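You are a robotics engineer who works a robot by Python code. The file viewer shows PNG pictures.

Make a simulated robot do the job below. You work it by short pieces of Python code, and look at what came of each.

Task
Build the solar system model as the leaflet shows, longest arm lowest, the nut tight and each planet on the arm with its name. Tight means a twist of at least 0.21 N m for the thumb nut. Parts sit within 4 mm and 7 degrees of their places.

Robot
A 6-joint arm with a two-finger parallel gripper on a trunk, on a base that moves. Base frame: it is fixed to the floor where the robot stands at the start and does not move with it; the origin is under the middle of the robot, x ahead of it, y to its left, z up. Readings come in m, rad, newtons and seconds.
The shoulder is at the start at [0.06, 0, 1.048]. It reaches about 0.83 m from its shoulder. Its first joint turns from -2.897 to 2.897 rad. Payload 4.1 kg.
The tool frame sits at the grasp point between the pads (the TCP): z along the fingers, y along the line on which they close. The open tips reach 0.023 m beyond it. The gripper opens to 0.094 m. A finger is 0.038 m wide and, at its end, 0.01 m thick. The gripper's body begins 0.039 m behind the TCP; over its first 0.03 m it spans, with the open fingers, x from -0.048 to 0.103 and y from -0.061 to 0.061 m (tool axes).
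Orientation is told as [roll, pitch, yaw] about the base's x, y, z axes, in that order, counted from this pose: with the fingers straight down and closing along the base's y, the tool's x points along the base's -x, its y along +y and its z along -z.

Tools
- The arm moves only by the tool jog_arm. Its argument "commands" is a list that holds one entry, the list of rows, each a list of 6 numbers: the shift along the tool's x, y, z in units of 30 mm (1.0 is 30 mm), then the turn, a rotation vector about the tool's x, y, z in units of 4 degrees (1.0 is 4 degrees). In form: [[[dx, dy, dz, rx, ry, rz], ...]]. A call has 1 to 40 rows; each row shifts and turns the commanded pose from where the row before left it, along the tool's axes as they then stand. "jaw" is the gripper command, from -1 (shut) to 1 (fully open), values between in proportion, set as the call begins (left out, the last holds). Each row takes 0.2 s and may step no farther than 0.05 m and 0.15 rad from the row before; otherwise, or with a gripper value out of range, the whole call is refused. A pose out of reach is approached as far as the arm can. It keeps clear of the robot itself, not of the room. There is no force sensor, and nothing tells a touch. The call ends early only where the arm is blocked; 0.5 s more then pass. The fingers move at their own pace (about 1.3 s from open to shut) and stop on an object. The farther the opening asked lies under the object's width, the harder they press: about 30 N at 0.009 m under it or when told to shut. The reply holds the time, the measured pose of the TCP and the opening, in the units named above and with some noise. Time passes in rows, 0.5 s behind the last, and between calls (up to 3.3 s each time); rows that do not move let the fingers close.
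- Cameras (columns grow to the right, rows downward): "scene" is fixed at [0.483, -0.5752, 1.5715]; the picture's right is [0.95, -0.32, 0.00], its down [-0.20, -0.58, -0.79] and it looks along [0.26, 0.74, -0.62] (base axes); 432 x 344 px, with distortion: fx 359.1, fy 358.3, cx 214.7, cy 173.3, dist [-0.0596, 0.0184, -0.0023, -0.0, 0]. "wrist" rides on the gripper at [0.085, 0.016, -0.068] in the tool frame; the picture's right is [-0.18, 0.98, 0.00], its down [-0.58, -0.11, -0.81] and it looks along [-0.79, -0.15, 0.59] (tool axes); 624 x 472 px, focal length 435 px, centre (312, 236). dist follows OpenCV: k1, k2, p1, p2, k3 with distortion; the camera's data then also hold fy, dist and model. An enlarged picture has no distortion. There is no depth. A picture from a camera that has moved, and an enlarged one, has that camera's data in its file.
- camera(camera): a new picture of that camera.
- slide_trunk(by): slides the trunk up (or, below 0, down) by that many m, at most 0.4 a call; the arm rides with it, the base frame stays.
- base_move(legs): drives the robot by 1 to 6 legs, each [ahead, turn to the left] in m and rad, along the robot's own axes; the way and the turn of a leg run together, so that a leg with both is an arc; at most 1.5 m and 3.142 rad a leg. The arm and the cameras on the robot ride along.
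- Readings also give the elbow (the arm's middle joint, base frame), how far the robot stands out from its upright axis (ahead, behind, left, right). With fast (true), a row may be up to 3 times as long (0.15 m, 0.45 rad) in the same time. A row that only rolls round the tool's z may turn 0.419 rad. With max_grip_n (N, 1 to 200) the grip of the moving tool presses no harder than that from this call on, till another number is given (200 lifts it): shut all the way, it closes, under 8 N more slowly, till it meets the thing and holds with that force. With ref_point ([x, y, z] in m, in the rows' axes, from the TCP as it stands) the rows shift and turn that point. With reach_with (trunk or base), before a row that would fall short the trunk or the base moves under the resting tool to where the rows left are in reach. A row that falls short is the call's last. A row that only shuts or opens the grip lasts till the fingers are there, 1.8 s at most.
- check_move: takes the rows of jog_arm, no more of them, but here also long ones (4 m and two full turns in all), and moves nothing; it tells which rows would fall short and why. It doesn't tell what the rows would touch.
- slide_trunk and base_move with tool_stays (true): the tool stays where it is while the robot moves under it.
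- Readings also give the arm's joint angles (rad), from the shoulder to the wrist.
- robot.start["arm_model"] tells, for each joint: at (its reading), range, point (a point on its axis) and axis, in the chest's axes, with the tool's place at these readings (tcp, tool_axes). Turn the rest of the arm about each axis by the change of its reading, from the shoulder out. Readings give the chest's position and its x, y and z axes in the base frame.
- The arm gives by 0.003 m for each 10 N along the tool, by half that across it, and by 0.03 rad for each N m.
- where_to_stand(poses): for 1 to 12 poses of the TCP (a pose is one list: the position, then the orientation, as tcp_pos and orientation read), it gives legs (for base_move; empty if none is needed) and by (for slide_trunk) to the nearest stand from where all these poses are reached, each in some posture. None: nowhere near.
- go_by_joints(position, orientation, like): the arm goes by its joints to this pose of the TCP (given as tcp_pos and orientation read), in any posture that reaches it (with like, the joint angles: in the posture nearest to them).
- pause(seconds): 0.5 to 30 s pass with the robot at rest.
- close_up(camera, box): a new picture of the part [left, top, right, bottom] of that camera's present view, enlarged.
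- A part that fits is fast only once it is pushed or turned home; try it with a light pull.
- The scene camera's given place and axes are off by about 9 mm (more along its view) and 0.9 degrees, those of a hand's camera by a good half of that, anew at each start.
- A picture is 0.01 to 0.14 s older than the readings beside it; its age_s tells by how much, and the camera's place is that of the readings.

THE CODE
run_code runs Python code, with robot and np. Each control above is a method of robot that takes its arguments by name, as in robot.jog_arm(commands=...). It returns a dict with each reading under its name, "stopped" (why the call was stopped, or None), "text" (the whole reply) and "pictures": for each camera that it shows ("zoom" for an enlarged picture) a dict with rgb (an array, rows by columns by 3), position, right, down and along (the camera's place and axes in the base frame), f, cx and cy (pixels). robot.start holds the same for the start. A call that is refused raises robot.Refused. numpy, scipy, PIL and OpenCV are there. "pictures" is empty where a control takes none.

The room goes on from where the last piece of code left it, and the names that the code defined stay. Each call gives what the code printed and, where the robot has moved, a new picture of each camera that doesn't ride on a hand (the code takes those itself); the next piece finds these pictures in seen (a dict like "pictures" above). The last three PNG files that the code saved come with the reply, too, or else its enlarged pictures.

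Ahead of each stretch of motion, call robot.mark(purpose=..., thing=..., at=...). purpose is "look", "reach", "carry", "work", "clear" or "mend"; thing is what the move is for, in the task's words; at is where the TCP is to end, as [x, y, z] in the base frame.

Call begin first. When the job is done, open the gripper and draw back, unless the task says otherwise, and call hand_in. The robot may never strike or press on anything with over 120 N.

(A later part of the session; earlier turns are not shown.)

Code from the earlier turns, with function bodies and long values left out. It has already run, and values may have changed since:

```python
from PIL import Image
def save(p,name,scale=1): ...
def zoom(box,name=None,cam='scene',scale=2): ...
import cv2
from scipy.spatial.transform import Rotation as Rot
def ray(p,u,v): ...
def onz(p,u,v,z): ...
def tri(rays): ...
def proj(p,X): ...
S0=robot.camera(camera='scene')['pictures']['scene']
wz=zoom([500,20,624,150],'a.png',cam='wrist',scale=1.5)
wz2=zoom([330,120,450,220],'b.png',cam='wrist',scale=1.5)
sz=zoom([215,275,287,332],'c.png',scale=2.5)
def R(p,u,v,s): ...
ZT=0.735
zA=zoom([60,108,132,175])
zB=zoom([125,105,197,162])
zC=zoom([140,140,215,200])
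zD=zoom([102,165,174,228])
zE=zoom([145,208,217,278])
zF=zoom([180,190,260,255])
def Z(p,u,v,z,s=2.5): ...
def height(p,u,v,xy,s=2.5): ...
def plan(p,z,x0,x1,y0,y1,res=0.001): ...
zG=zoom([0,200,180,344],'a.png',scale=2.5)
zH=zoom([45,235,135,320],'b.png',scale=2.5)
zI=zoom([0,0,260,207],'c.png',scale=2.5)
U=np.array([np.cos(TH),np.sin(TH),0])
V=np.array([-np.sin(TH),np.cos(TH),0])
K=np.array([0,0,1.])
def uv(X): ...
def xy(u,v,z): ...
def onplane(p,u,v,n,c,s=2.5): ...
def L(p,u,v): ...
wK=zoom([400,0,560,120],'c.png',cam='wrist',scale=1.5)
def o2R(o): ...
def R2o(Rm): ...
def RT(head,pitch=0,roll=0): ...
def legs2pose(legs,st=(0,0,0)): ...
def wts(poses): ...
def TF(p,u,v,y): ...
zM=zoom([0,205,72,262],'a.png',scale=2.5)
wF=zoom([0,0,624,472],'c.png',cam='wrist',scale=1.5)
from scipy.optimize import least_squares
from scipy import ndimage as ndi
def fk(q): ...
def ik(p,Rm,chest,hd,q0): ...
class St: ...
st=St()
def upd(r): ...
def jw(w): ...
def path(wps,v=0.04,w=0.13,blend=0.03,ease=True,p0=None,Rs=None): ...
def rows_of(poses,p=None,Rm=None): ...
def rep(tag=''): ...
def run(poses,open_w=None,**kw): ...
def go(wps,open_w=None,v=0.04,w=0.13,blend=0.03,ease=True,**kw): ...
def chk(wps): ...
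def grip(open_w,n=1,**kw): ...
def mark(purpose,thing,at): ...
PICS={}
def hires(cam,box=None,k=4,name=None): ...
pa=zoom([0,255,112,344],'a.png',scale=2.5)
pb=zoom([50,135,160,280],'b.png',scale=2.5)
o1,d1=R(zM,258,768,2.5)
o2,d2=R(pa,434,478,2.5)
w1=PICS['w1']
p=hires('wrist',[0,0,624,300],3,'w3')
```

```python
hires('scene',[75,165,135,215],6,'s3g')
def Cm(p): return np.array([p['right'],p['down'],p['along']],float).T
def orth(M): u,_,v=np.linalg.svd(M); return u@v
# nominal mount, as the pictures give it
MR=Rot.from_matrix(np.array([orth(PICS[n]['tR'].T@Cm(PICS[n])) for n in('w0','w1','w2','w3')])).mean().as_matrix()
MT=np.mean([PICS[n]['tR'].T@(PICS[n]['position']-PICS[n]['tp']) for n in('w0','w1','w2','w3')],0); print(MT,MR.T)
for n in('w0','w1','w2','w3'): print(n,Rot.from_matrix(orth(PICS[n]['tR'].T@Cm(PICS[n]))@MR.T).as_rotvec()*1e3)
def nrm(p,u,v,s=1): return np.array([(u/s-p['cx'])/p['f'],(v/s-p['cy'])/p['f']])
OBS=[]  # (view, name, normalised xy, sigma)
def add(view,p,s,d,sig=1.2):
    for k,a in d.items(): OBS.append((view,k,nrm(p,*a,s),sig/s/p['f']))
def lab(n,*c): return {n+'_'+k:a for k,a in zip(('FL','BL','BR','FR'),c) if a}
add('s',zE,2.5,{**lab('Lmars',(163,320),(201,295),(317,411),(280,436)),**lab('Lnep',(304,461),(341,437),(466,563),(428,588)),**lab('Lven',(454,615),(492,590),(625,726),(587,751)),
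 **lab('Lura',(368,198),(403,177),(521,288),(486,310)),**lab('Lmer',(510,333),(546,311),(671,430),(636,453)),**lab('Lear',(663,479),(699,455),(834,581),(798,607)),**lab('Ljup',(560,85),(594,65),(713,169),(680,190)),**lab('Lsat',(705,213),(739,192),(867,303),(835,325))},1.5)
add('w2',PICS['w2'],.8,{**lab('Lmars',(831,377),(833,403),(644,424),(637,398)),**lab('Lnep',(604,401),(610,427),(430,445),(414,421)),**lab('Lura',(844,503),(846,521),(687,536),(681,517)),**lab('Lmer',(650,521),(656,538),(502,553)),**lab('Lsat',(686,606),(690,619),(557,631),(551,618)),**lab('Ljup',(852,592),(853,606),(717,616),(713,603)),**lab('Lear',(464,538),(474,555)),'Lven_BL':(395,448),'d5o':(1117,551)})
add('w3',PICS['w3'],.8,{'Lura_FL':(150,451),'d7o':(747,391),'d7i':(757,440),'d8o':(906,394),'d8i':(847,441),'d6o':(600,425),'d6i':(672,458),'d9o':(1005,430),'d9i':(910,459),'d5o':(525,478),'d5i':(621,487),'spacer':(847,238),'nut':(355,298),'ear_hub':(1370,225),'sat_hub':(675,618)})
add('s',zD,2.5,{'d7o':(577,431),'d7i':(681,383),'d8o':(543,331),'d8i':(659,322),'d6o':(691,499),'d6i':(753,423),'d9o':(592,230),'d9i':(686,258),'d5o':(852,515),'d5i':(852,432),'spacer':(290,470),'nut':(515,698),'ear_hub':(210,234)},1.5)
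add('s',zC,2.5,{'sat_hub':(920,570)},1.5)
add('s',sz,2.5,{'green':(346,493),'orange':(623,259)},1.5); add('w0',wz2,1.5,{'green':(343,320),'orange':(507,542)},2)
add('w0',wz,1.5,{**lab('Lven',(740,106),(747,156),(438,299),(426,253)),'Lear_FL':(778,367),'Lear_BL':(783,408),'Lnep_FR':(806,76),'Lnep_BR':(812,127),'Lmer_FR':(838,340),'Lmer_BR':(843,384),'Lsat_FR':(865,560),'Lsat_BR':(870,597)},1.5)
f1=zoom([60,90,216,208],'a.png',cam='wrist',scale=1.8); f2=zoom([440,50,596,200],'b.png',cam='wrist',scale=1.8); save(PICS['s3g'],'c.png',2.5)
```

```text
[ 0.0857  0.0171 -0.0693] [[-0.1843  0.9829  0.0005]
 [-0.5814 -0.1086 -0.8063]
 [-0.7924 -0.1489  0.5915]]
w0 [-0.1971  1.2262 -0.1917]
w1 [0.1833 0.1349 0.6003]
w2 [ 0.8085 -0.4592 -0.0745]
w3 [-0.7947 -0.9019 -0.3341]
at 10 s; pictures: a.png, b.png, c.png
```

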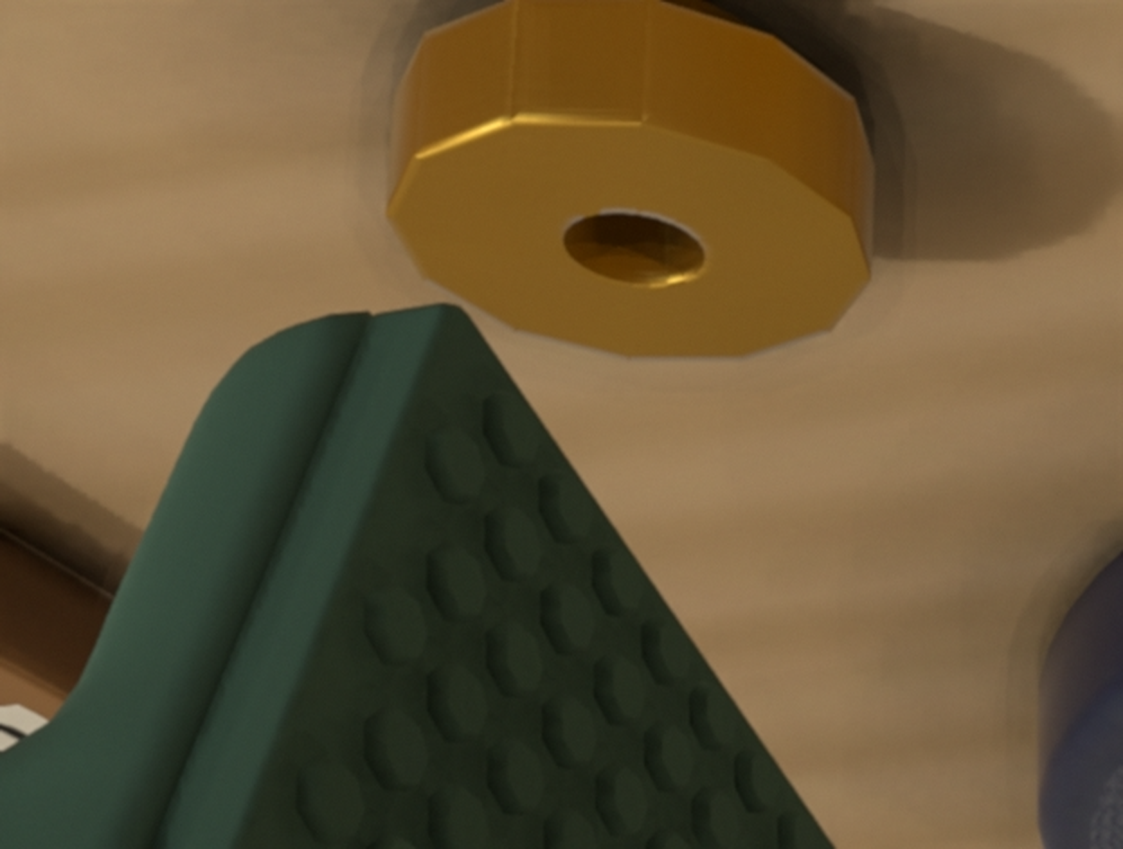

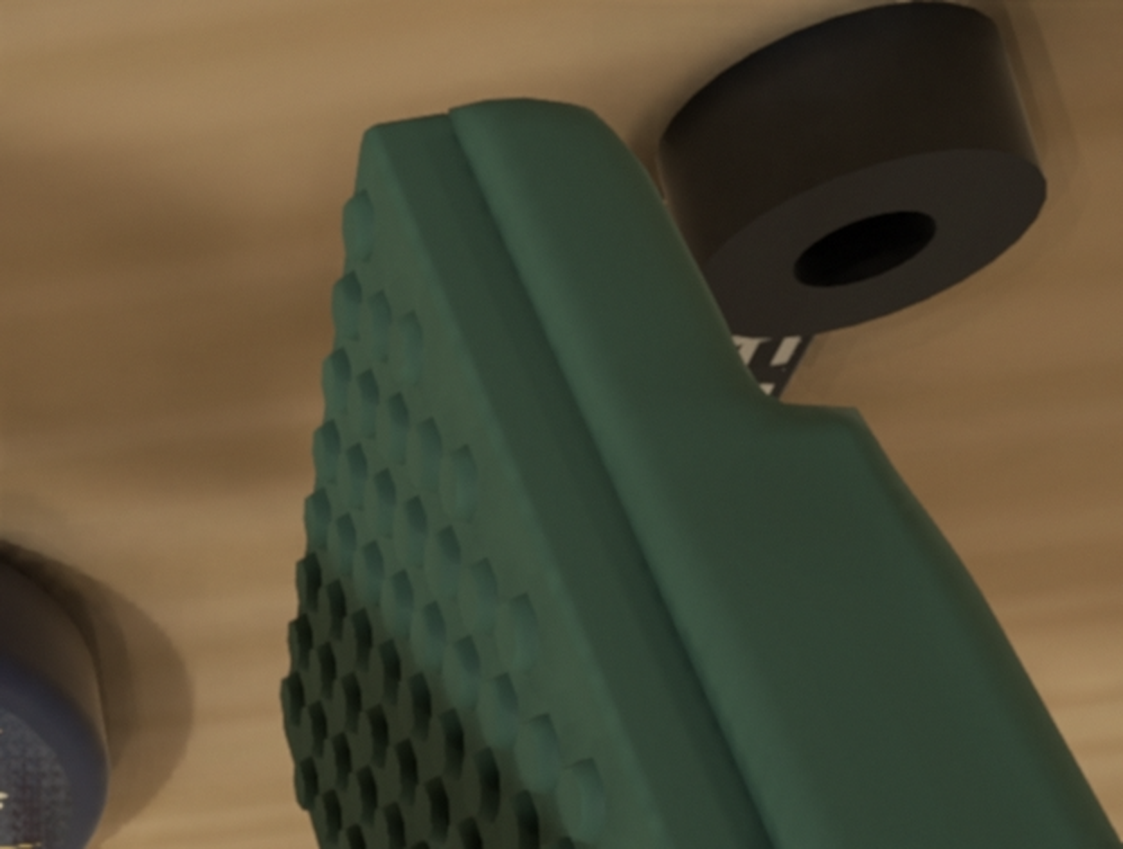

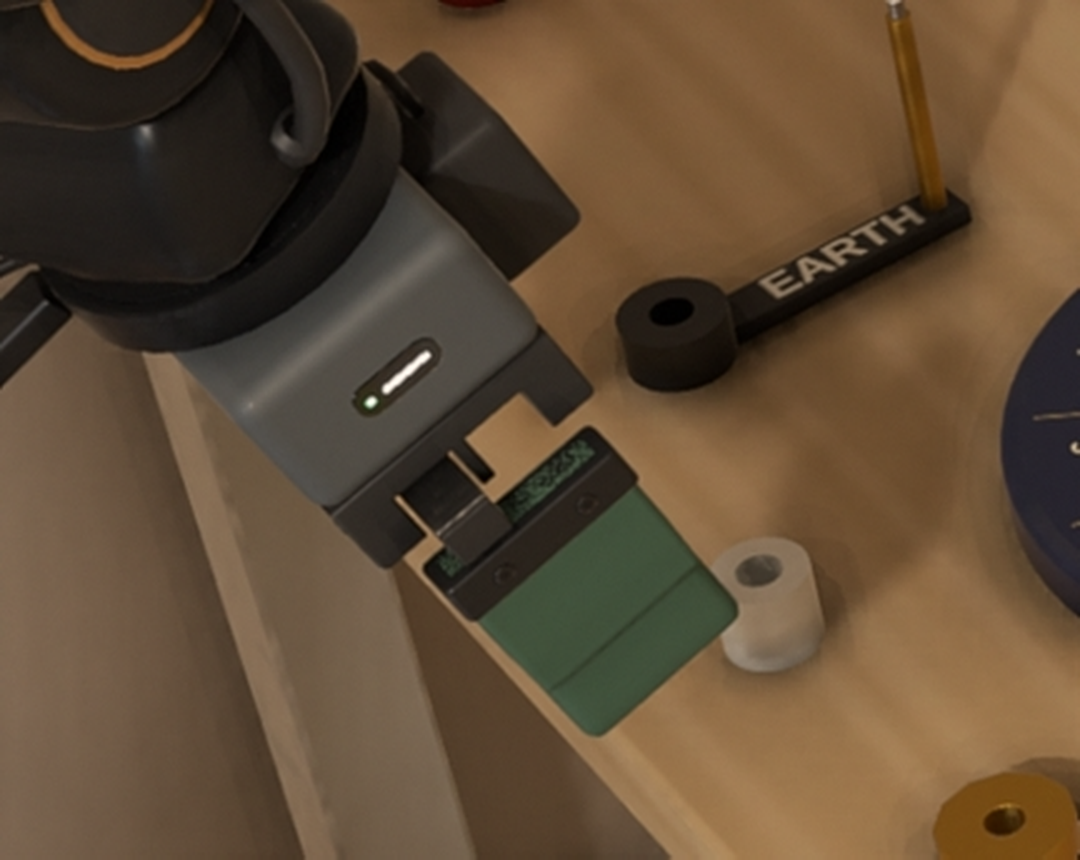

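```python
save(PICS['s2g'],'a.png',2.5)
TOBS=[]
def addt(p,s,d,sig):
    for k,a in d.items(): TOBS.append((k,nrm(p,*a,s),sig/s/p['f']))
addt(f1,1.8,{'nL':(450,301)},6); addt(f2,1.8,{'nR':(371,126)},6); addt(PICS['w3'],.8,{'fL':(434,517),'tL':(121,712),'tR':(1330,596)},2.5); addt(PICS['w3'],.8,{'fR':(1130,415)},6)
addt(wF,1.5,{'s1L':(50,565),'s2L':(201,553),'s2R':(624,522),'s1R':(824,507)},1.0)
GOBS=[]
def addg(view,p,s,d,sig=1.5):
    for k,a in d.items(): GOBS.append((view,k,nrm(p,*a,s),sig/s/p['f']))
addg('w0',zH,2.5,{'scP':(441,568),'scM':(582,527),'led':(389,307)}); addg('w3',PICS['s3g'],2.5,{'scP':(505,574),'scM':(588,504),'led':(371,403)})
SP=np.array(S0['position']); SR=orth(Cm(S0))
def toolpose(p): Rm=orth(Cm(p))@MR.T; return np.array(p['position'])-Rm@MT,Rm
def rv(a): return Rot.from_rotvec(a).as_matrix()
def pj(Rc,c,X): d=Rc.T@(X-c); return d[:2]/d[2]
def BA(verbose=True):
    views=sorted({o[0] for o in OBS}-{'s'}|{o[0] for o in GOBS}); names=sorted({o[1] for o in OBS}); names=[n for n in names if len({o[0] for o in OBS if o[1]==n})>1]
    TP={v:toolpose(PICS[v]) for v in views}; X0=[]
    for n in names:
        rays=[]
        for v,k,x,s in OBS:
            if k==n:
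                c,Rc=(SP,SR) if v=='s' else (PICS[v]['position'],Cm(PICS[v])); d=Rc@np.r_[x,1]; rays.append((c,d/np.linalg.norm(d)))
        X0.append(tri(rays)[0])
    g0=np.array([.0185,.0475,.023,-.022,.027,.037,.02,-.046, .011,-.061,-.027,.006,-.044,-.066]); gs=np.array([.0007,.0005,.0005,.01,.005,.01,.01,.01,.005,.001,.01,.01,.005,.01])
    nv=len(views); x0=np.r_[np.zeros(12+6*nv),g0,np.ravel(X0)]
    def unpack(x):
        T={v:(TP[v][0]+x[12+6*i:15+6*i],rv(x[15+6*i:18+6*i])@TP[v][1]) for i,v in enumerate(views)}
        return MT+x[0:3],rv(x[3:6])@MR,SP+x[6:9],rv(x[9:12])@SR,T,x[12+6*nv:26+6*nv],dict(zip(names,x[26+6*nv:].reshape(-1,3)))
    def res(x):
        mt,mr,sp,sr,T,g,X=unpack(x); r=[x[0:3]/.005,x[3:6]/.008,x[6:9]/.01,x[9:12]/.015,x[12:12+6*nv]/np.tile([.0007]*3+[.002]*3,nv),(g-g0)/gs]
        for v,k,o,s in OBS:
            if k in X: r.append(((pj(sr,sp,X[k]) if v=='s' else pj(T[v][1]@mr,T[v][0]+T[v][1]@mt,X[k]))-o)/s)
        a,b,c,c2,hx,y1,y2,hz=g[:8]; G={'nL':(a,-b,c),'nR':(a,b,c),'fL':(-a,-b,c),'fR':(-a,b,c),'tL':(a,-b,c2),'tR':(a,b,c2),'s1L':(hx,-y1,hz),'s1R':(hx,y1,hz),'s2L':(hx,-y2,hz),'s2R':(hx,y2,hz),'scP':(g[8],g[9],g[10]),'scM':(-g[8],g[9],g[10]),'led':g[11:14]}
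        for k,o,s in TOBS: r.append((pj(mr,mt,np.array(G[k]))-o)/s)
        for v,k,o,s in GOBS: r.append((pj(sr,sp,T[v][0]+T[v][1]@np.array(G[k]))-o)/s)
        for pre in ('L','d'):
            zs=np.array([X[n][2] for n in names if n[0]==pre]); r.append((zs-zs.mean())/.0001)
        return np.concatenate(r)
    s=least_squares(res,x0,x_scale=1e-3,loss='soft_l1',f_scale=2); out=unpack(s.x); sd=np.sqrt(np.diag(np.linalg.inv(s.jac.T@s.jac)))
    if verbose:
        print('rms',np.sqrt(np.mean(s.fun**2)),'mount',s.x[:6]*1e3,sd[:6]*1e3,'\nscene',s.x[6:12]*1e3,sd[6:12]*1e3,'\ng',out[5])
        for i,v in enumerate(views): print(v,s.x[12+6*i:18+6*i]*1e3)
    return out
mt,mr,sp,sr,TV,gg,XX=BA()
for k in('spacer','nut','ear_hub','sat_hub','green','Lmars_FL','Lven_FL','d7o','d7i'): print(k,uv(XX[k]))
```

```text
rms 0.5428649015119945 mount [ 0.637   1.5494 -2.0048 -1.9628  3.4544  6.3673] [0.5361 0.4014 0.8569 1.5467 2.4708 2.5507] 
scene [-2.9064 13.4271 -5.1639 -0.2997 10.7811  0.0852] [1.8924 2.0122 4.098  2.2849 2.6475 2.1238] 
g [ 0.0186  0.0478  0.023  -0.0287  0.0251  0.0399  0.0219 -0.0473  0.0101
 -0.0609 -0.032   0.0068 -0.0457 -0.0735]
w0 [ 0.3375  0.2608  0.3193  0.3933 -1.6037 -1.4101]
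w2 [-0.5441 -0.5049 -0.08    0.4015 -0.0708  0.8508]
w3 [ 0.195   0.1651 -0.2092 -0.0181  1.3736  0.1553]
spacer [0.5594 0.1545 0.7789]
nut [0.5616 0.0576 0.7729]
ear_hub [0.5919 0.2547 0.773 ]
sat_hub [0.8352 0.0535 0.7725]
green [ 0.5739 -0.3837  0.7851]
Lmars_FL [ 0.5542 -0.0306  0.7707]
Lven_FL [ 0.5539 -0.1507  0.7706]
d7o [0.6209 0.1251 0.7749]
d7i [0.6495 0.1226 0.7749]
at 10 s; pictures: a.png
```

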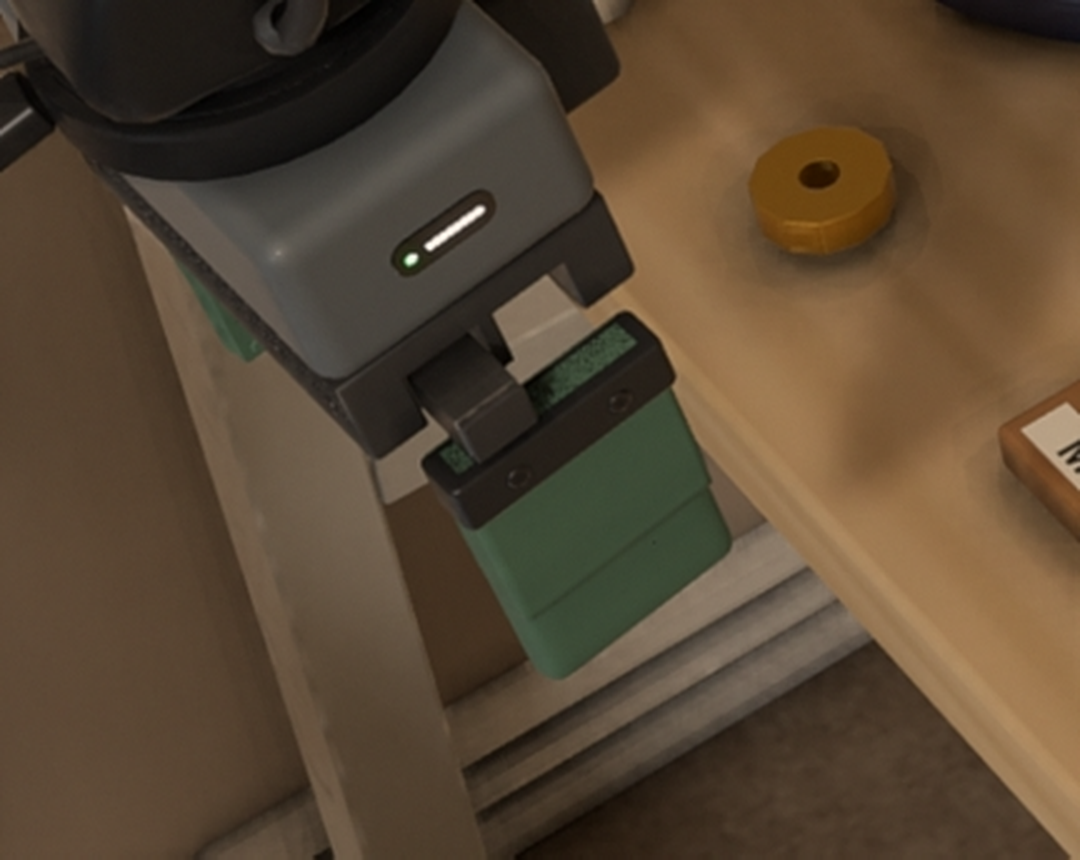

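```python
addg('w2',PICS['s2g'],2.5,{'scP':(518,477),'scM':(621,401),'led':(411,260)})
mt,mr,sp,sr,TV,gg,XX=BA()
def cal(p,view=None):
    "picture with calibrated pose"
    q=dict(p)
    if np.linalg.norm(np.array(p['position'])-SP)<1e-3: c,Rc=sp,sr
    else:
        tp,tR=TV[view] if view in TV else toolpose(p); c,Rc=tp+tR@mt,tR@mr; q['tp'],q['tR']=tp,tR
    q.update(position=c,right=Rc[:,0],down=Rc[:,1],along=Rc[:,2]); return q
def intool(p):
    q=dict(p); q.update(position=mt,right=mr[:,0],down=mr[:,1],along=mr[:,2]); return q
def PJ(p,X):
    d=np.atleast_2d(X)-p['position']; z=d@p['along']; return np.stack([p['cx']+p['f']*(d@p['right'])/z,p['cy']+p['f']*(d@p['down'])/z],-1)
def RAYS(p,px):
    px=np.atleast_2d(px); d=p['along']+np.outer((px[:,0]-p['cx'])/p['f'],p['right'])+np.outer((px[:,1]-p['cy'])/p['f'],p['down']); return d/np.linalg.norm(d,axis=1)[:,None]
def circ(c,r,n=72,ax=K,a0=0,a1=360):
    e1=U-ax*(U@ax); e1/=np.linalg.norm(e1); e2=np.cross(ax,e1); a=np.radians(np.linspace(a0,a1,n,endpoint=(a1-a0)<360)); return np.array(c)+r*(np.outer(np.cos(a),e1)+np.outer(np.sin(a),e2))
def view(p,box=None,scale=1,curves=(),dots=(),name='a.png',gamma=1,grid=0):
    im=np.asarray(p['rgb']).astype('uint8'); 
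    if box is None: box=[0,0,im.shape[1],im.shape[0]]
    l,t,r_,b=[int(x) for x in box]; l=max(l,0);t=max(t,0); im=im[t:b,l:r_]
    if gamma!=1: im=(255*(im/255.)**gamma).astype('uint8')
    im=cv2.resize(im,None,fx=scale,fy=scale,interpolation=cv2.INTER_CUBIC if scale>1 else cv2.INTER_AREA).copy()
    for c in curves:
        for a in (PJ(p,c)-[l,t])*scale-.5:
            if abs(a).max()<1e4: cv2.circle(im,(int(round(a[0])),int(round(a[1]))),1,(0,255,255),-1)
    for c in dots:
        for a in (np.atleast_2d(c)-[l,t])*scale-.5: cv2.circle(im,(int(round(a[0])),int(round(a[1]))),1,(255,0,0),-1)
    if name: Image.fromarray(im).save(name)
    return im
for k in('spacer','nut','ear_hub','sat_hub','green','Lmars_FL','Lven_FL','d7o','d7i'): print(k,uv(XX[k]))
c3=cal(PICS['w3'],'w3'); cs=cal(PICS['s0'])
print('spacer bottom front',uv(height(c3,843,104,XX['spacer']-0.01*U,.8)),'edge',uv(onz(c3,0,121/.8,.76)),uv(onz(c3,640/.8,2,.76)),uv(Z(cal(zD),0,470,.76)),uv(Z(cal(zE),400,857,.76)))
z=.757
view(c3,[850,80,1250,400],2.5,[circ(XX['spacer'],.01),circ(XX['spacer'],.0043),circ([*XX['spacer'][:2],z],.01)])
view(cs,[330,540,560,750],4,[circ(XX['spacer'],.01),circ(XX['spacer'],.0043),circ([*XX['spacer'][:2],z],.01)],name='b.png')
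```

```text
rms 0.5444511745783804 mount [ 0.7603  1.5455 -2.0983 -2.0815  3.2373  6.1758] [0.4948 0.3986 0.8388 1.5381 2.4478 2.526 ] 
scene [-3.2981 13.6202 -5.5814 -0.0713 10.3569  0.1601] [1.7899 1.967  3.9323 2.2097 2.5941 2.0925] 
g [ 0.0187  0.0479  0.023  -0.0288  0.0252  0.0399  0.0219 -0.0474  0.0102
 -0.0611 -0.0325  0.0067 -0.0468 -0.0747]
w0 [ 0.2751  0.2404  0.2923  0.4146 -1.5885 -1.3999]
w2 [-0.388  -0.3791 -0.0038  0.0182  0.5576  0.7182]
w3 [ 0.1203  0.0739 -0.2604  0.4029  0.6951  0.2907]
spacer [0.5593 0.1545 0.7789]
nut [0.5615 0.0576 0.773 ]
ear_hub [0.5918 0.2548 0.7731]
sat_hub [0.835  0.0536 0.7728]
green [ 0.5738 -0.3835  0.7854]
Lmars_FL [ 0.5541 -0.0305  0.7708]
Lven_FL [ 0.5538 -0.1505  0.7708]
d7o [0.6207 0.1251 0.7751]
d7i [0.6493 0.1226 0.7751]
spacer bottom front [0.5493 0.1565 0.7585] edge [0.516  0.0199 0.76  ] [0.5181 0.1285 0.76  ] [0.5141 0.2237 0.76  ] [ 0.5106 -0.1885  0.76  ]
at 10 s; pictures: a.png, b.png
```

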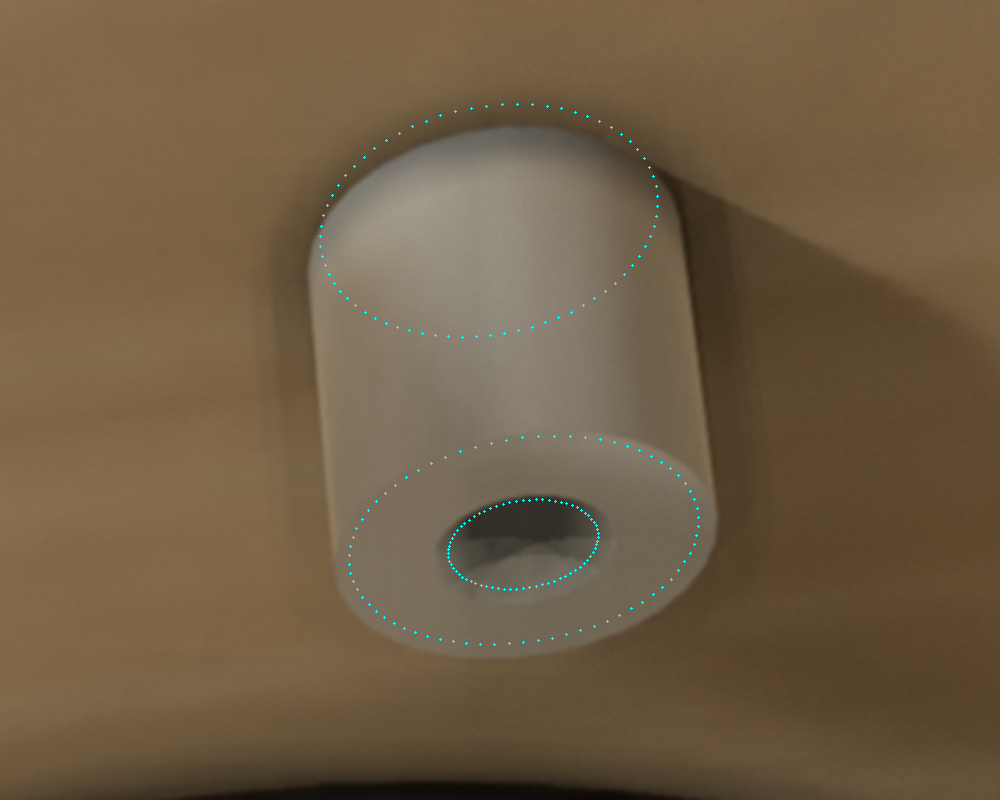

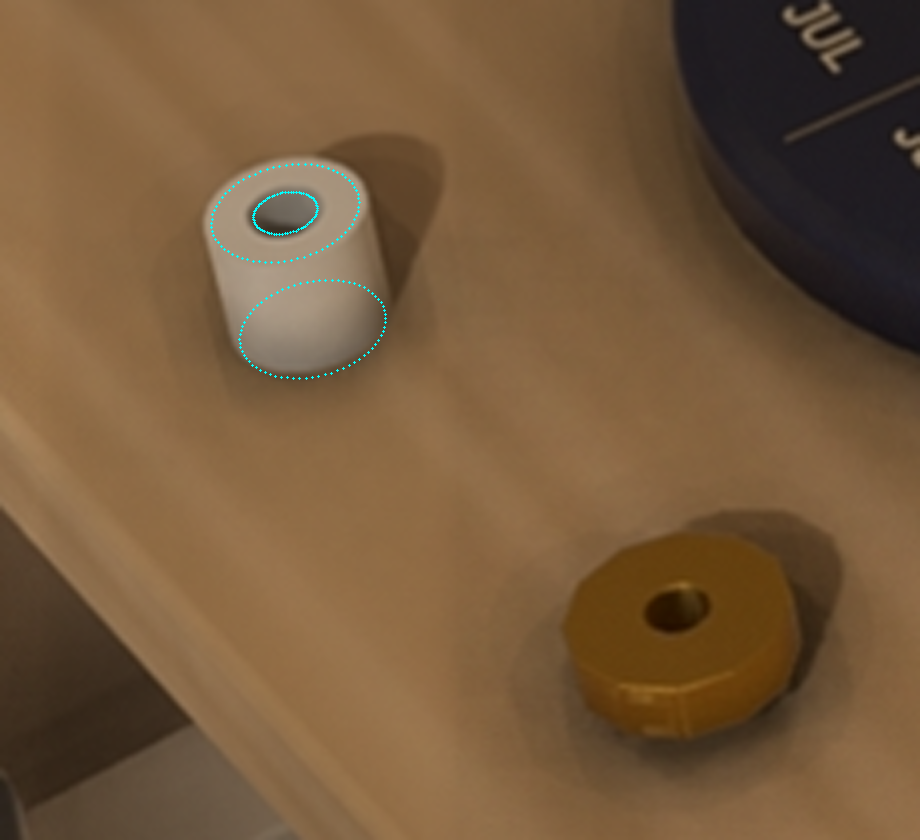

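```python
def sph(p,c,r,n=60,a0=0,a1=360):
    "silhouette of a ball; angle 0 = world up side"
    d=np.array(c)-p['position']; D=np.linalg.norm(d); d/=D; up=p.get('up',K); e1=up-d*(up@d); e1/=np.linalg.norm(e1); e2=np.cross(d,e1)
    a=np.radians(np.linspace(a0,a1,n,endpoint=(a1-a0)<360)); return np.array(c)-d*r*r/D+r*np.sqrt(1-r*r/D/D)*(np.outer(np.cos(a),e1)+np.outer(np.sin(a),e2))
def sides(p,c,r,h0,h1,n=15,ax=K):
    d=np.array(c)-p['position']; d=d-ax*(d@ax); D=np.linalg.norm(d); d/=D; e=np.cross(ax,d); hs=np.linspace(h0,h1,n)
    return [np.array(c)-d*r*r/D+s*e*r*np.sqrt(1-r*r/D/D)+np.outer(hs,ax) for s in(1,-1)]
def arc(p,c,r,near=True,half=80,n=30,ax=K):
    d=p['position']-np.array(c); d=d-ax*(d@ax); d/=np.linalg.norm(d); d=d if near else -d; e=np.cross(ax,d); a=np.radians(np.linspace(-half,half,n))
    return np.array(c)+r*(np.outer(np.cos(a),d)+np.outer(np.sin(a),e))
def _g(p):
    key=id(p['rgb'])
    if key not in _GC:
        if len(_GC)>12: _GC.clear()
        _GC[key]=(p['rgb'],ndi.gaussian_filter(np.sqrt(np.asarray(p['rgb']).astype('f4')+8)*16,(1,1,0)))
    return _GC[key][1]
_GC={}
def snap(p,C,w):
    px=PJ(p,C); t=np.gradient(px,axis=0); t/=np.linalg.norm(t,axis=1)[:,None]+1e-9; n=np.stack([-t[:,1],t[:,0]],1); im=_g(p)
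    s=np.arange(-w-1,w+1.01,.5); prof=0
    for k in(-1.5,0,1.5):
        Q=px[:,None]+s[None,:,None]*n[:,None]+k*t[:,None]-.5
        prof=prof+cv2.remap(im,Q[...,0].astype('f4'),Q[...,1].astype('f4'),cv2.INTER_LINEAR,borderMode=cv2.BORDER_REPLICATE)/3
    g=np.linalg.norm(prof[:,4:]-prof[:,:-4],axis=2)/2; s=s[2:-2]; i=np.argmax(g*(1-0.3*(s/w)**2),1); i=np.clip(i,1,len(s)-2); a=np.arange(len(i))
    g0,g1,g2=g[a,i-1],g[a,i],g[a,i+1]; off=s[i]+.5*np.clip(.5*(g0-g2)/np.minimum(g0-2*g1+g2,-1e-6),-1,1)
    ok=(px[:,0]>2)&(px[:,1]>2)&(px[:,0]<im.shape[1]-2)&(px[:,1]<im.shape[0]-2)
    return px+off[:,None]*n,n,np.clip(g1/4,0,1)*ok
def efit(model,x0,ws=(8,4,2.5),prior=None,show=None,scale=None,gamma=1,pad=25):
    "model(x)->[(picture,curve)]"
    x=np.array(x0,float); x00=x.copy()
    for w in ws:
        E=[snap(p,C,w) for p,C in model(x)]
        def res(x):
            r=[((PJ(p,C)-e)*n).sum(1)*wt for (p,C),(e,n,wt) in zip(model(x),E)]
            if prior is not None: r.append((x-x00)/np.array(prior)*2)
            return np.concatenate(r)
        s=least_squares(res,x,x_scale=1e-3,loss='cauchy',f_scale=max(w/4,.7)); x=s.x
    efit.med=np.median(abs(s.fun)); efit.E=E
    if show:
        M=model(x); ps=[]; ims=[]
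        for p,_ in M:
            if not any(p is q for q in ps): ps.append(p)
        for p in ps:
            cv=[C for q,C in M if q is p]; px=np.vstack([PJ(p,C) for C in cv]); lo=px.min(0)-pad; hi=px.max(0)+pad
            ims.append(view(p,[*lo,*hi],scale or min(6,600/max(hi-lo)),cv,name=None,gamma=gamma))
        h=max(i.shape[0] for i in ims); out=np.hstack([np.pad(i,((0,h-i.shape[0]),(0,4),(0,0))) for i in ims]); efit.im=out
        if isinstance(show,str): Image.fromarray(out).save(show)
    return x
def cylm(p,c,r,h,rh=None):
    "c: centre of the top"
    M=[(p,arc(p,c,r,False)),(p,arc(p,c-h*K,r,True,70))]+[(p,s) for s in sides(p,c,r,-h*.9,-h*.1)]
    if rh: M.append((p,circ(c,rh,30)))
    return M
x=efit(lambda x:cylm(c3,x[:3],x[3],x[4],x[5])+cylm(cs,x[:3],x[3],x[4],x[5]),[*XX['spacer'],.011,.020,.0046],show='a.png'); SPC=x[:3]; print('spacer',uv(x[:3]),x[3:],efit.med)
ZT=0.759
def Zc(p,u,v,z): return Z(cal(p),u,v,z)
pts={'nep_hub':Zc(zA,188,555,ZT+.014),'nep_post':Zc(zA,815,332,ZT+.006),'red':Zc(zA,590,592,ZT+.027),
'ura_hub':Zc(zB,752,157,ZT+.014),'ura_post':Zc(zB,205,405,ZT+.006),'jup_hub':Zc(zB,858,260,ZT+.014),'jup_post':Zc(zB,525,423,ZT+.006),
'mars_hub':Zc(zB,398,483,ZT+.014),'mars_post':Zc(zB,593,647,ZT+.006),'blue':Zc(zB,660,680,ZT+.027),'ven_post':Zc(zB,914,82,ZT+.006),'mer_post':Zc(zB,826,246,ZT+.06),
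'sat_hub':Zc(zC,920,570,ZT+.014),'sat_post':Zc(zC,544,316,ZT+.006),'ear_hub':Zc(zD,210,234,ZT+.014),'ear_post':Zc(zD,451,137,ZT+.006),
'leaf_l':Zc(zB,755,605,ZT),'leaf_r':Zc(zF,930,98,ZT),'corner':Zc(pb,275,117,ZT),'wall2':Zc(zB,880,3,ZT),'back':onz(cs,1312,302,ZT)}
for k,v in pts.items(): print(k,uv(v))
sh,e=tri([ray(c3,773/.8,519/.8),R(cal(zD),849,290,2.5)]); print('shaft base',uv(sh),e)
for nm,a in (('top',(222,80)),('pin base',(225,100)),('shoulder',(239,212))): print(nm,uv(height(cal(zC),*a,sh)))
for a in [(135,697),(440,497),(835,280),(668,437),(706,418)]: print('floor',a,uv(Zc(zG,*a,0)))
for vv in (0.57,0.59,0.61): print(vv,uv(onplane(cal(zI),757,0,V,vv)),uv(onplane(cal(zI),782,420,V,vv)))
x=efit(lambda x:[(p,s) for p,h0,h1 in((c3,.005,.035),(cs,.005,.12)) for s in sides(p,[x[0],x[1],sh[2]],x[2],h0,h1,30,ax=K+np.r_[x[3:5],0])],[*sh[:2],.0045,0,0],prior=[1,1,1,.003,.003],show='b.png'); print('shaft',uv([x[0],x[1],sh[2]]),x[2:],efit.med); SH=np.array([x[0],x[1],sh[2]])
```

```text
spacer [0.5594 0.1546 0.7792] [0.011  0.0199 0.0051] 0.13615073774286957
nep_hub [0.5525 0.5463 0.773 ]
nep_post [0.7663 0.5437 0.765 ]
red [0.6289 0.4258 0.786 ]
ura_hub [1.0336 0.4937 0.773 ]
ura_post [0.8415 0.495  0.765 ]
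jup_hub [1.0201 0.4234 0.773 ]
jup_post [0.9034 0.4257 0.765 ]
mars_hub [0.853  0.4122 0.773 ]
mars_post [0.8528 0.3204 0.765 ]
blue [0.8406 0.2696 0.786 ]
ven_post [1.1073 0.5101 0.765 ]
mer_post [0.9724 0.3701 0.819 ]
sat_hub [0.835  0.0537 0.773 ]
sat_post [0.8354 0.2089 0.765 ]
ear_hub [0.5919 0.2551 0.773 ]
ear_post [0.6634 0.258  0.765 ]
leaf_l [0.9017 0.3152 0.759 ]
leaf_r [ 0.8999 -0.106   0.759 ]
corner [0.5205 0.5692 0.759 ]
wall2 [1.1382 0.5684 0.759 ]
back [1.169 0.023 0.759]
shaft base [0.6973 0.1188 0.7807] [0.0002632651189029567, 0.0002632651189028289]
top [0.6975 0.1186 0.9469]
pin base [0.6976 0.1186 0.9416]
shoulder [0.6974 0.1187 0.9117]
floor (135, 697) [ 0.1041  0.5785 -0.    ]
floor (440, 497) [0.3693 0.5931 0.    ]
floor (835, 280) [0.7615 0.5702 0.    ]
floor (668, 437) [ 0.551   0.5151 -0.    ]
floor (706, 418) [0.587  0.5104 0.    ]
0.57 [1.1651 0.57   1.2353] [1.1635 0.57   0.7775]
0.59 [1.1798 0.59   1.2301] [1.1782 0.59   0.7651]
0.61 [1.1945 0.61   1.2249] [1.1929 0.61   0.7527]
shaft [0.6977 0.1188 0.7807] [ 0.0049 -0.0003 -0.0001] 0.16893239538659433
at 10 s; pictures: a.png, b.png
```

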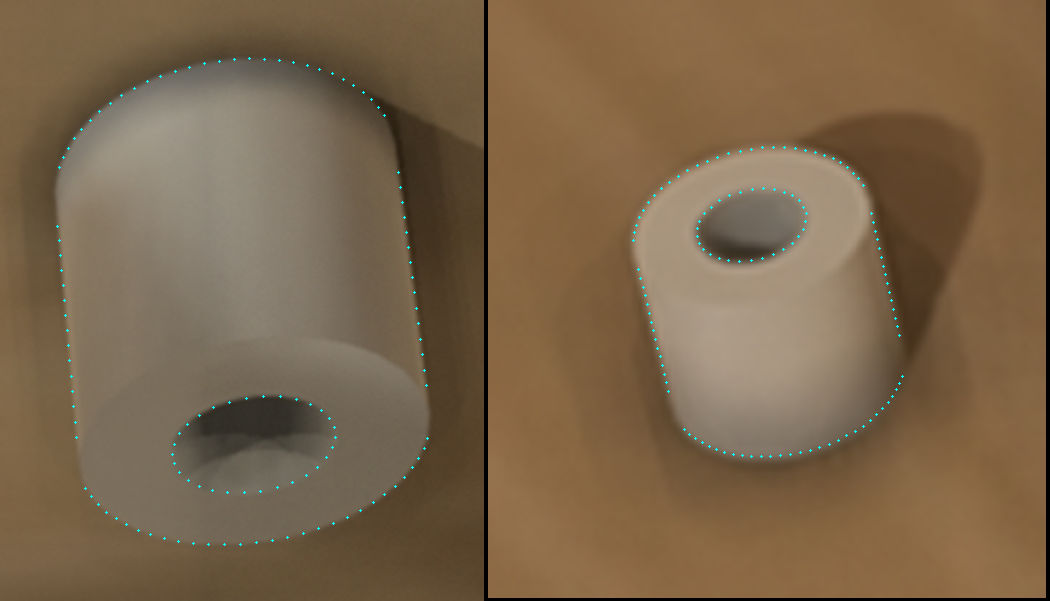

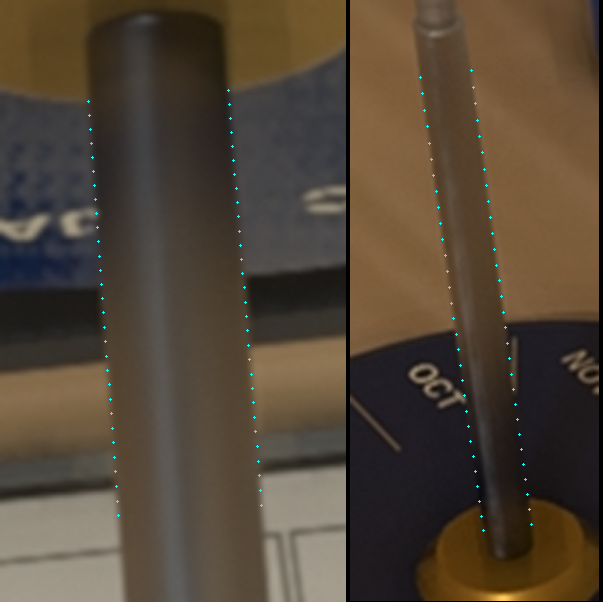

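```python
def raytool(p,view,u,v,s):
    o,d=R(cal(p),u,v,s); tp,tR=TV[view]; return tR.T@(o-tp),tR.T@d
print('box corner',tri([raytool(zH,'w0',782,158,2.5),raytool(PICS['s2g'],'w2',619,72,2.5),raytool(PICS['s3g'],'w3',580,217,2.5)]))
print('housing corner',tri([raytool(zH,'w0',672,392,2.5),raytool(PICS['s2g'],'w2',634,270,2.5),raytool(PICS['s3g'],'w3',594,392,2.5)]))
Rg=RT(-3,45); g=np.array([.003,0,.018]); Pg=np.r_[SPC[:2],ZT+.0175]-Rg@g
mark('reach','spacer',Pg)
go([(Pg-Rg[:,2]*.028,Rg)],open_w=.05,v=.03,w=.12)
p=hires('wrist',[150,20,470,260],3,'w4'); c4=cal(p); print(uv(c4['tp'])-uv(st.cp),Rot.from_matrix(c4['tR']@st.cR.T).as_rotvec())
x=efit(lambda x:[(c4,s) for s in sides(c4,x,.011,-.018,-.002)]+[(c4,arc(c4,x,.011,False)),(c4,arc(c4,x-.02*K,.011,True,70))],SPC,ws=(20,8,3),show='a.png'); print(uv(x)-uv(SPC),efit.med)
save(p,'b.png')
```

```text
box corner (array([-0.0472, -0.0126, -0.0466]), [0.0002274895763091812, 0.00013135545231528177, 0.0002633357545376962])
housing corner (array([-0.0257, -0.0463, -0.0398]), [0.0005012651039630487, 0.00039647952592999143, 0.00017166886490736476])
 t 11.2 uv [0.529  0.1533 0.8125] err mm [-0.  -2.9  1.4] mrad [2.5 3.4 3.9] open 0.0501 q [-0.874  0.243  0.     2.016 -1.145  0.401  1.51 ] stop None
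[ 0.0006 -0.0019 -0.0001] [0.0033 0.0048 0.0055]
[ 0.0009 -0.001  -0.001 ] 0.12076997121191077
at 11 s; pictures: scene, a.png, b.png
```

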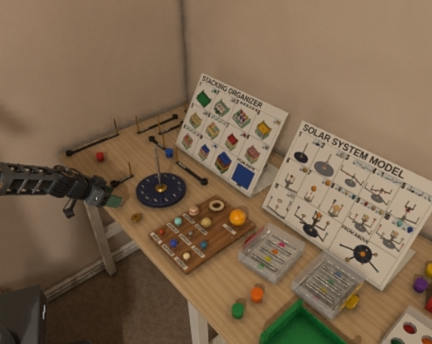

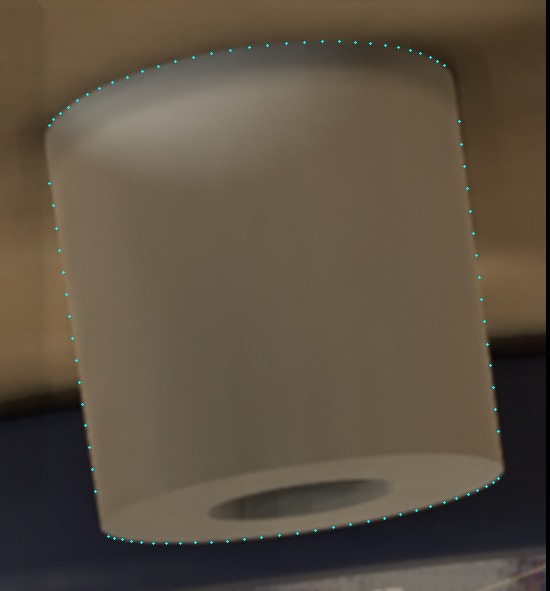

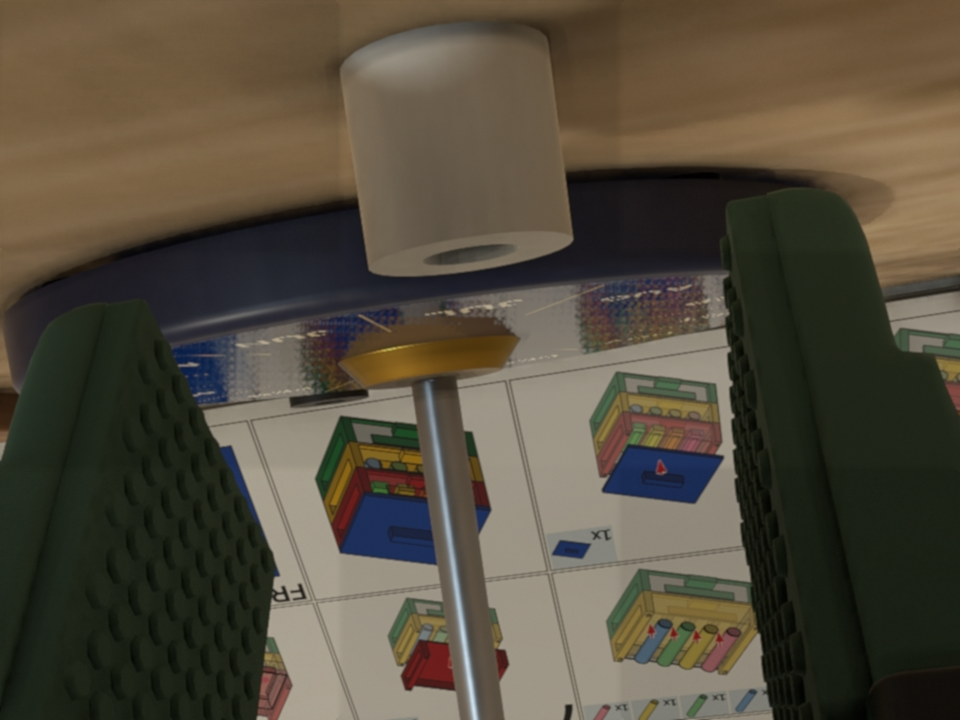

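```python
def calc(p):
    "wrist picture posed by the commanded tool pose (for relative moves)"
    q=dict(p); Rc=st.cR@mr; q.update(position=st.cp+st.cR@mt,right=Rc[:,0],down=Rc[:,1],along=Rc[:,2],tp=st.cp.copy(),tR=st.cR.copy()); return q
def wbox(X,pad=12):
    "box in the plain wrist picture round world points"
    b=calc(dict(f=434.8,cx=312,cy=236)); px=PJ(b,X); return [*(px.min(0)-pad),*(px.max(0)+pad)]
def sbox(X,pad=6):
    px=np.array([proj(dict(S0,position=sp,right=sr[:,0],down=sr[:,1],along=sr[:,2]),x) for x in np.atleast_2d(X)]); return [*(px.min(0)-pad),*(px.max(0)+pad)]
def cylpts(c,r,h): return np.vstack([circ(c,r,12),circ(c-h*K,r,12)])
p=hires('wrist',wbox(cylpts(SPC,.011,.02)),4); print(p['position'],PICS['w4']['position']); c=calc(p)
def spm(c,x): return [(c,s) for s in sides(c,x,.011,-.018,-.002)]+[(c,arc(c,x,.011,False)),(c,arc(c,x-.02*K,.011,True,70))]
x=efit(lambda x:spm(c,x),SPC,ws=(20,8,3)); print(uv(x)-uv(SPC),efit.med)
Pg=x-.0025*K-Rg@g
go([(Pg,Rg)],v=.012)
grip(0,max_grip_n=25)
p=hires('wrist',[200,60,440,300],3,'w5'); c=calc(p); x2=efit(lambda x:[(c,arc(c,x-.02*K,.011,True,70)),(c,arc(c,x,.011,True,50))]+[(c,s) for s in sides(c,x,.011,-.019,-.012)],x,ws=(12,6,3),prior=[.001]*3,show='a.png'); print(uv(x2)-uv(x),efit.med,st.cR.T@(x2-st.cp)); save(p,'b.png')
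```

```text
[0.3219 0.3236 0.7999] [0.3219 0.3236 0.7999]
[ 0.0004  0.0006 -0.0008] 0.3123329009926669
 t 12.4 uv [0.5482 0.1537 0.7921] err mm [-0.9 -2.   1.3] mrad [1.5 2.  4.5] open 0.0501 q [-0.85   0.328  0.     1.967 -1.225  0.372  1.58 ] stop None
 t 13.7 uv [0.5484 0.1541 0.7919] err mm [-0.8 -1.7  1.1] mrad [1.5 2.  4.5] open 0.0198 q [-0.852  0.328  0.     1.965 -1.227  0.372  1.581] stop None
[-0.0021  0.0005  0.0007] 0.3530789377938705 [0.0022 0.0004 0.0142]
at 14 s; pictures: scene, a.png, b.png
```

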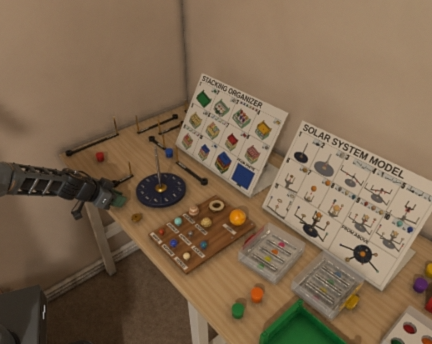

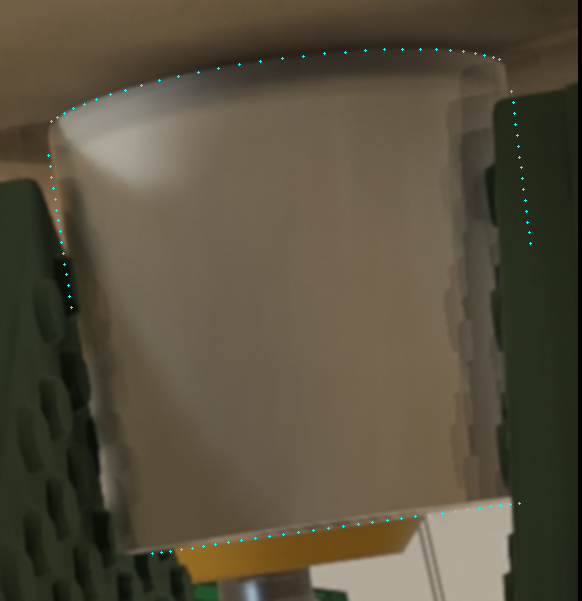

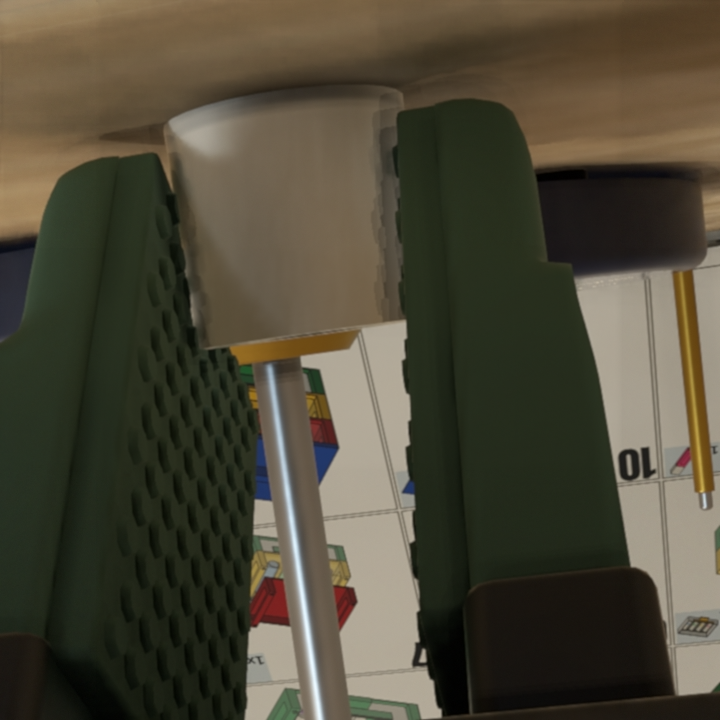

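```python
hold=st.cR.T@(x-st.cp); ZTOP=.947
tgt=np.r_[SH[:2],ZTOP+.004+.02]-Rg@hold
mark('carry','spacer',np.r_[SH[:2],SH[2]+.02]-Rg@hold)
go([(st.cp+.05*K,Rg),(tgt-.05*U+.004*K,Rg),(tgt,Rg)],v=.035,blend=.02)
top=st.cp+st.cR@hold
pw=hires('wrist',wbox(cylpts(top,.012,.06),15),4,'w6'); ps=hires('scene',sbox(cylpts(top+.02*K,.02,.09)),6,'s6'); save(pw,'a.png'); save(ps,'b.png',2)
```

```text
t 16.1 uv [0.6873 0.1182 0.9845] err mm [ 0.2 -1.1  1.2] mrad [0.9 3.9 4.5] open 0.0198 q [-0.672  0.538  0.     1.049 -0.314  0.826  0.456] stop None
at 16 s; pictures: scene, a.png, b.png
```

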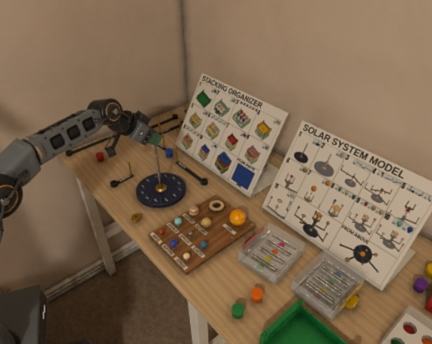

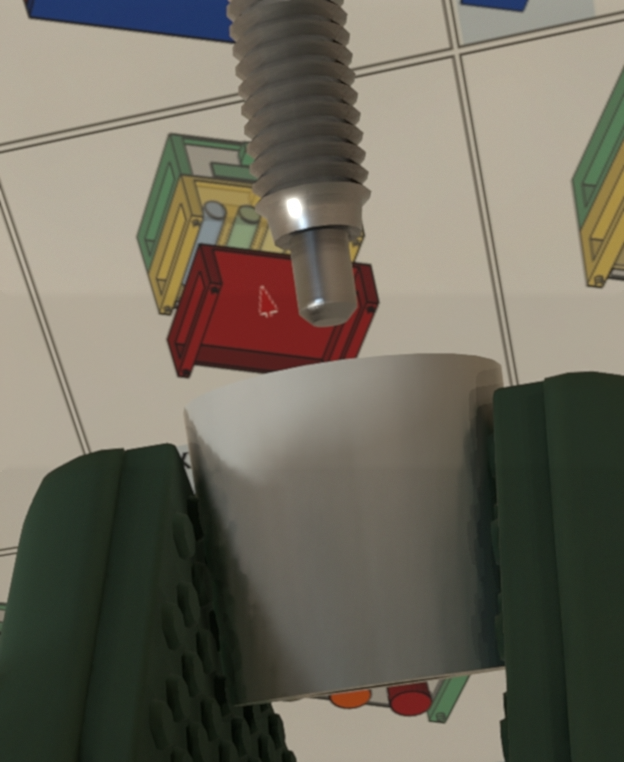

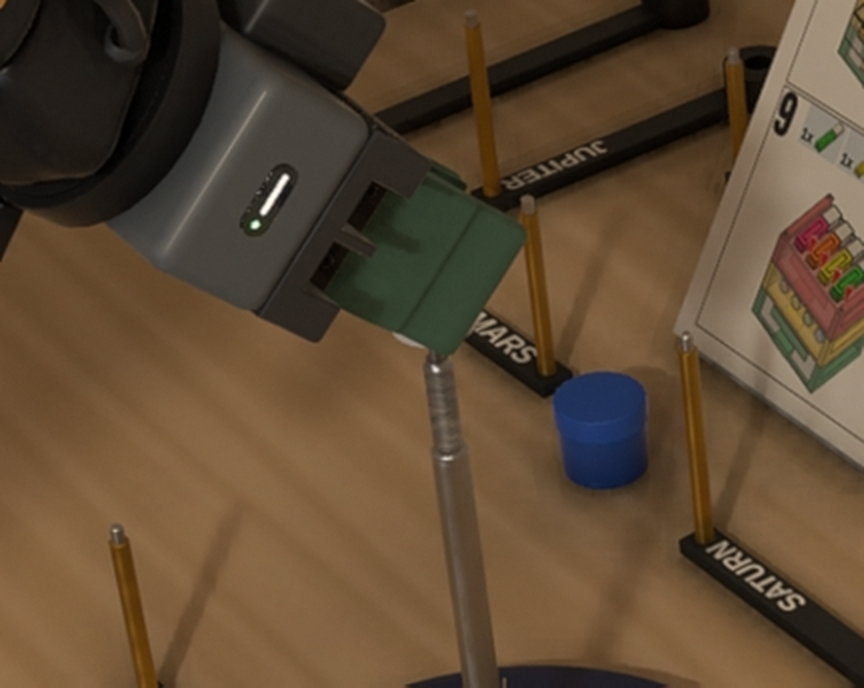

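```python
cw=calc(pw); csx=cal(ps)
def spm2(c,x):
    ax=K+np.r_[x[3:5],0]; ax/=np.linalg.norm(ax); t=x[:3]; s=sides(c,t,.011,-.0195,-.0175,5,ax)
    return [(c,arc(c,t-.02*ax,.011,True,80,40,ax)),(c,arc(c,t,.011,True,50,20,ax))]+[(c,s[0]),(c,s[1])]
xs=efit(lambda x:spm2(cw,x),[*top,0,0],ws=(8,4,2),prior=[.0005]*3+[.01,.01],show=True); i1=efit.im; print('spacer',uv(xs[:3])-uv(top),xs[3:],efit.med)
def pinm(c,x): return [(c,s) for s in sides(c,x[:3],x[3],-.005,-.0015,10)]+[(c,arc(c,x[:3],x[3]*.72,False,50,8))]
P0=onplane(cw,329,313,U,SH@U,1); print(uv(P0))
xp=efit(lambda x:pinm(cw,x),[*P0,.002],ws=(6,3,2),prior=[.001,.001,.001,.001],show=True); i2=efit.im; print('pin',uv(xp[:3]),xp[3],efit.med,uv(SH))
Image.fromarray(i1).save('a.png');Image.fromarray(i2).save('b.png')
def blob(p,X,w=6,ch=1):
    a=PJ(p,X)[0]; l,t=int(a[0])-w,int(a[1])-w; im=p['rgb'][t:t+2*w+1,l:l+2*w+1].astype(float); s=im[...,1]+2*np.clip(im[...,1]-im[...,0],0,None); m=s>s.max()*.72
    lb,n=ndi.label(m); cen=[np.array(ndi.center_of_mass(s*(lb==i+1)))[::-1]+.5+[l,t] for i in range(n)]; return min(cen,key=lambda c_:np.linalg.norm(c_-a))
led=st.cp+st.cR@gg[11:14]; b=blob(csx,led); print(PJ(csx,led),b,(b-PJ(csx,led)[0])*np.linalg.norm(led-sp)/csx['f']*1e3)
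print('thread crests',[uv(onplane(cw,a,b_,U,SH@U,1)) for a,b_ in [(371,192),(257,205),(349,16),(228,14)]])
view(cw,[180,0,430,350],3,name='c.png')
```

```text
spacer [-0.0005  0.0002  0.0005] [-0.0075 -0.0015] 0.20670703823674497
[0.6977 0.1186 0.946 ]
pin [0.6977 0.1186 0.9461] 0.0020376887664245026 0.2671530677025893 [0.6977 0.1188 0.7807]
[[122.8486 115.0952]] [127.5049 112.4882] [ 2.2322 -1.2498]
thread crests [array([0.6977, 0.1226, 0.9388]), array([0.6977, 0.1147, 0.9382]), array([0.6977, 0.1227, 0.9276]), array([0.6977, 0.1145, 0.9258])]
at 16 s; pictures: a.png, b.png, c.png
```

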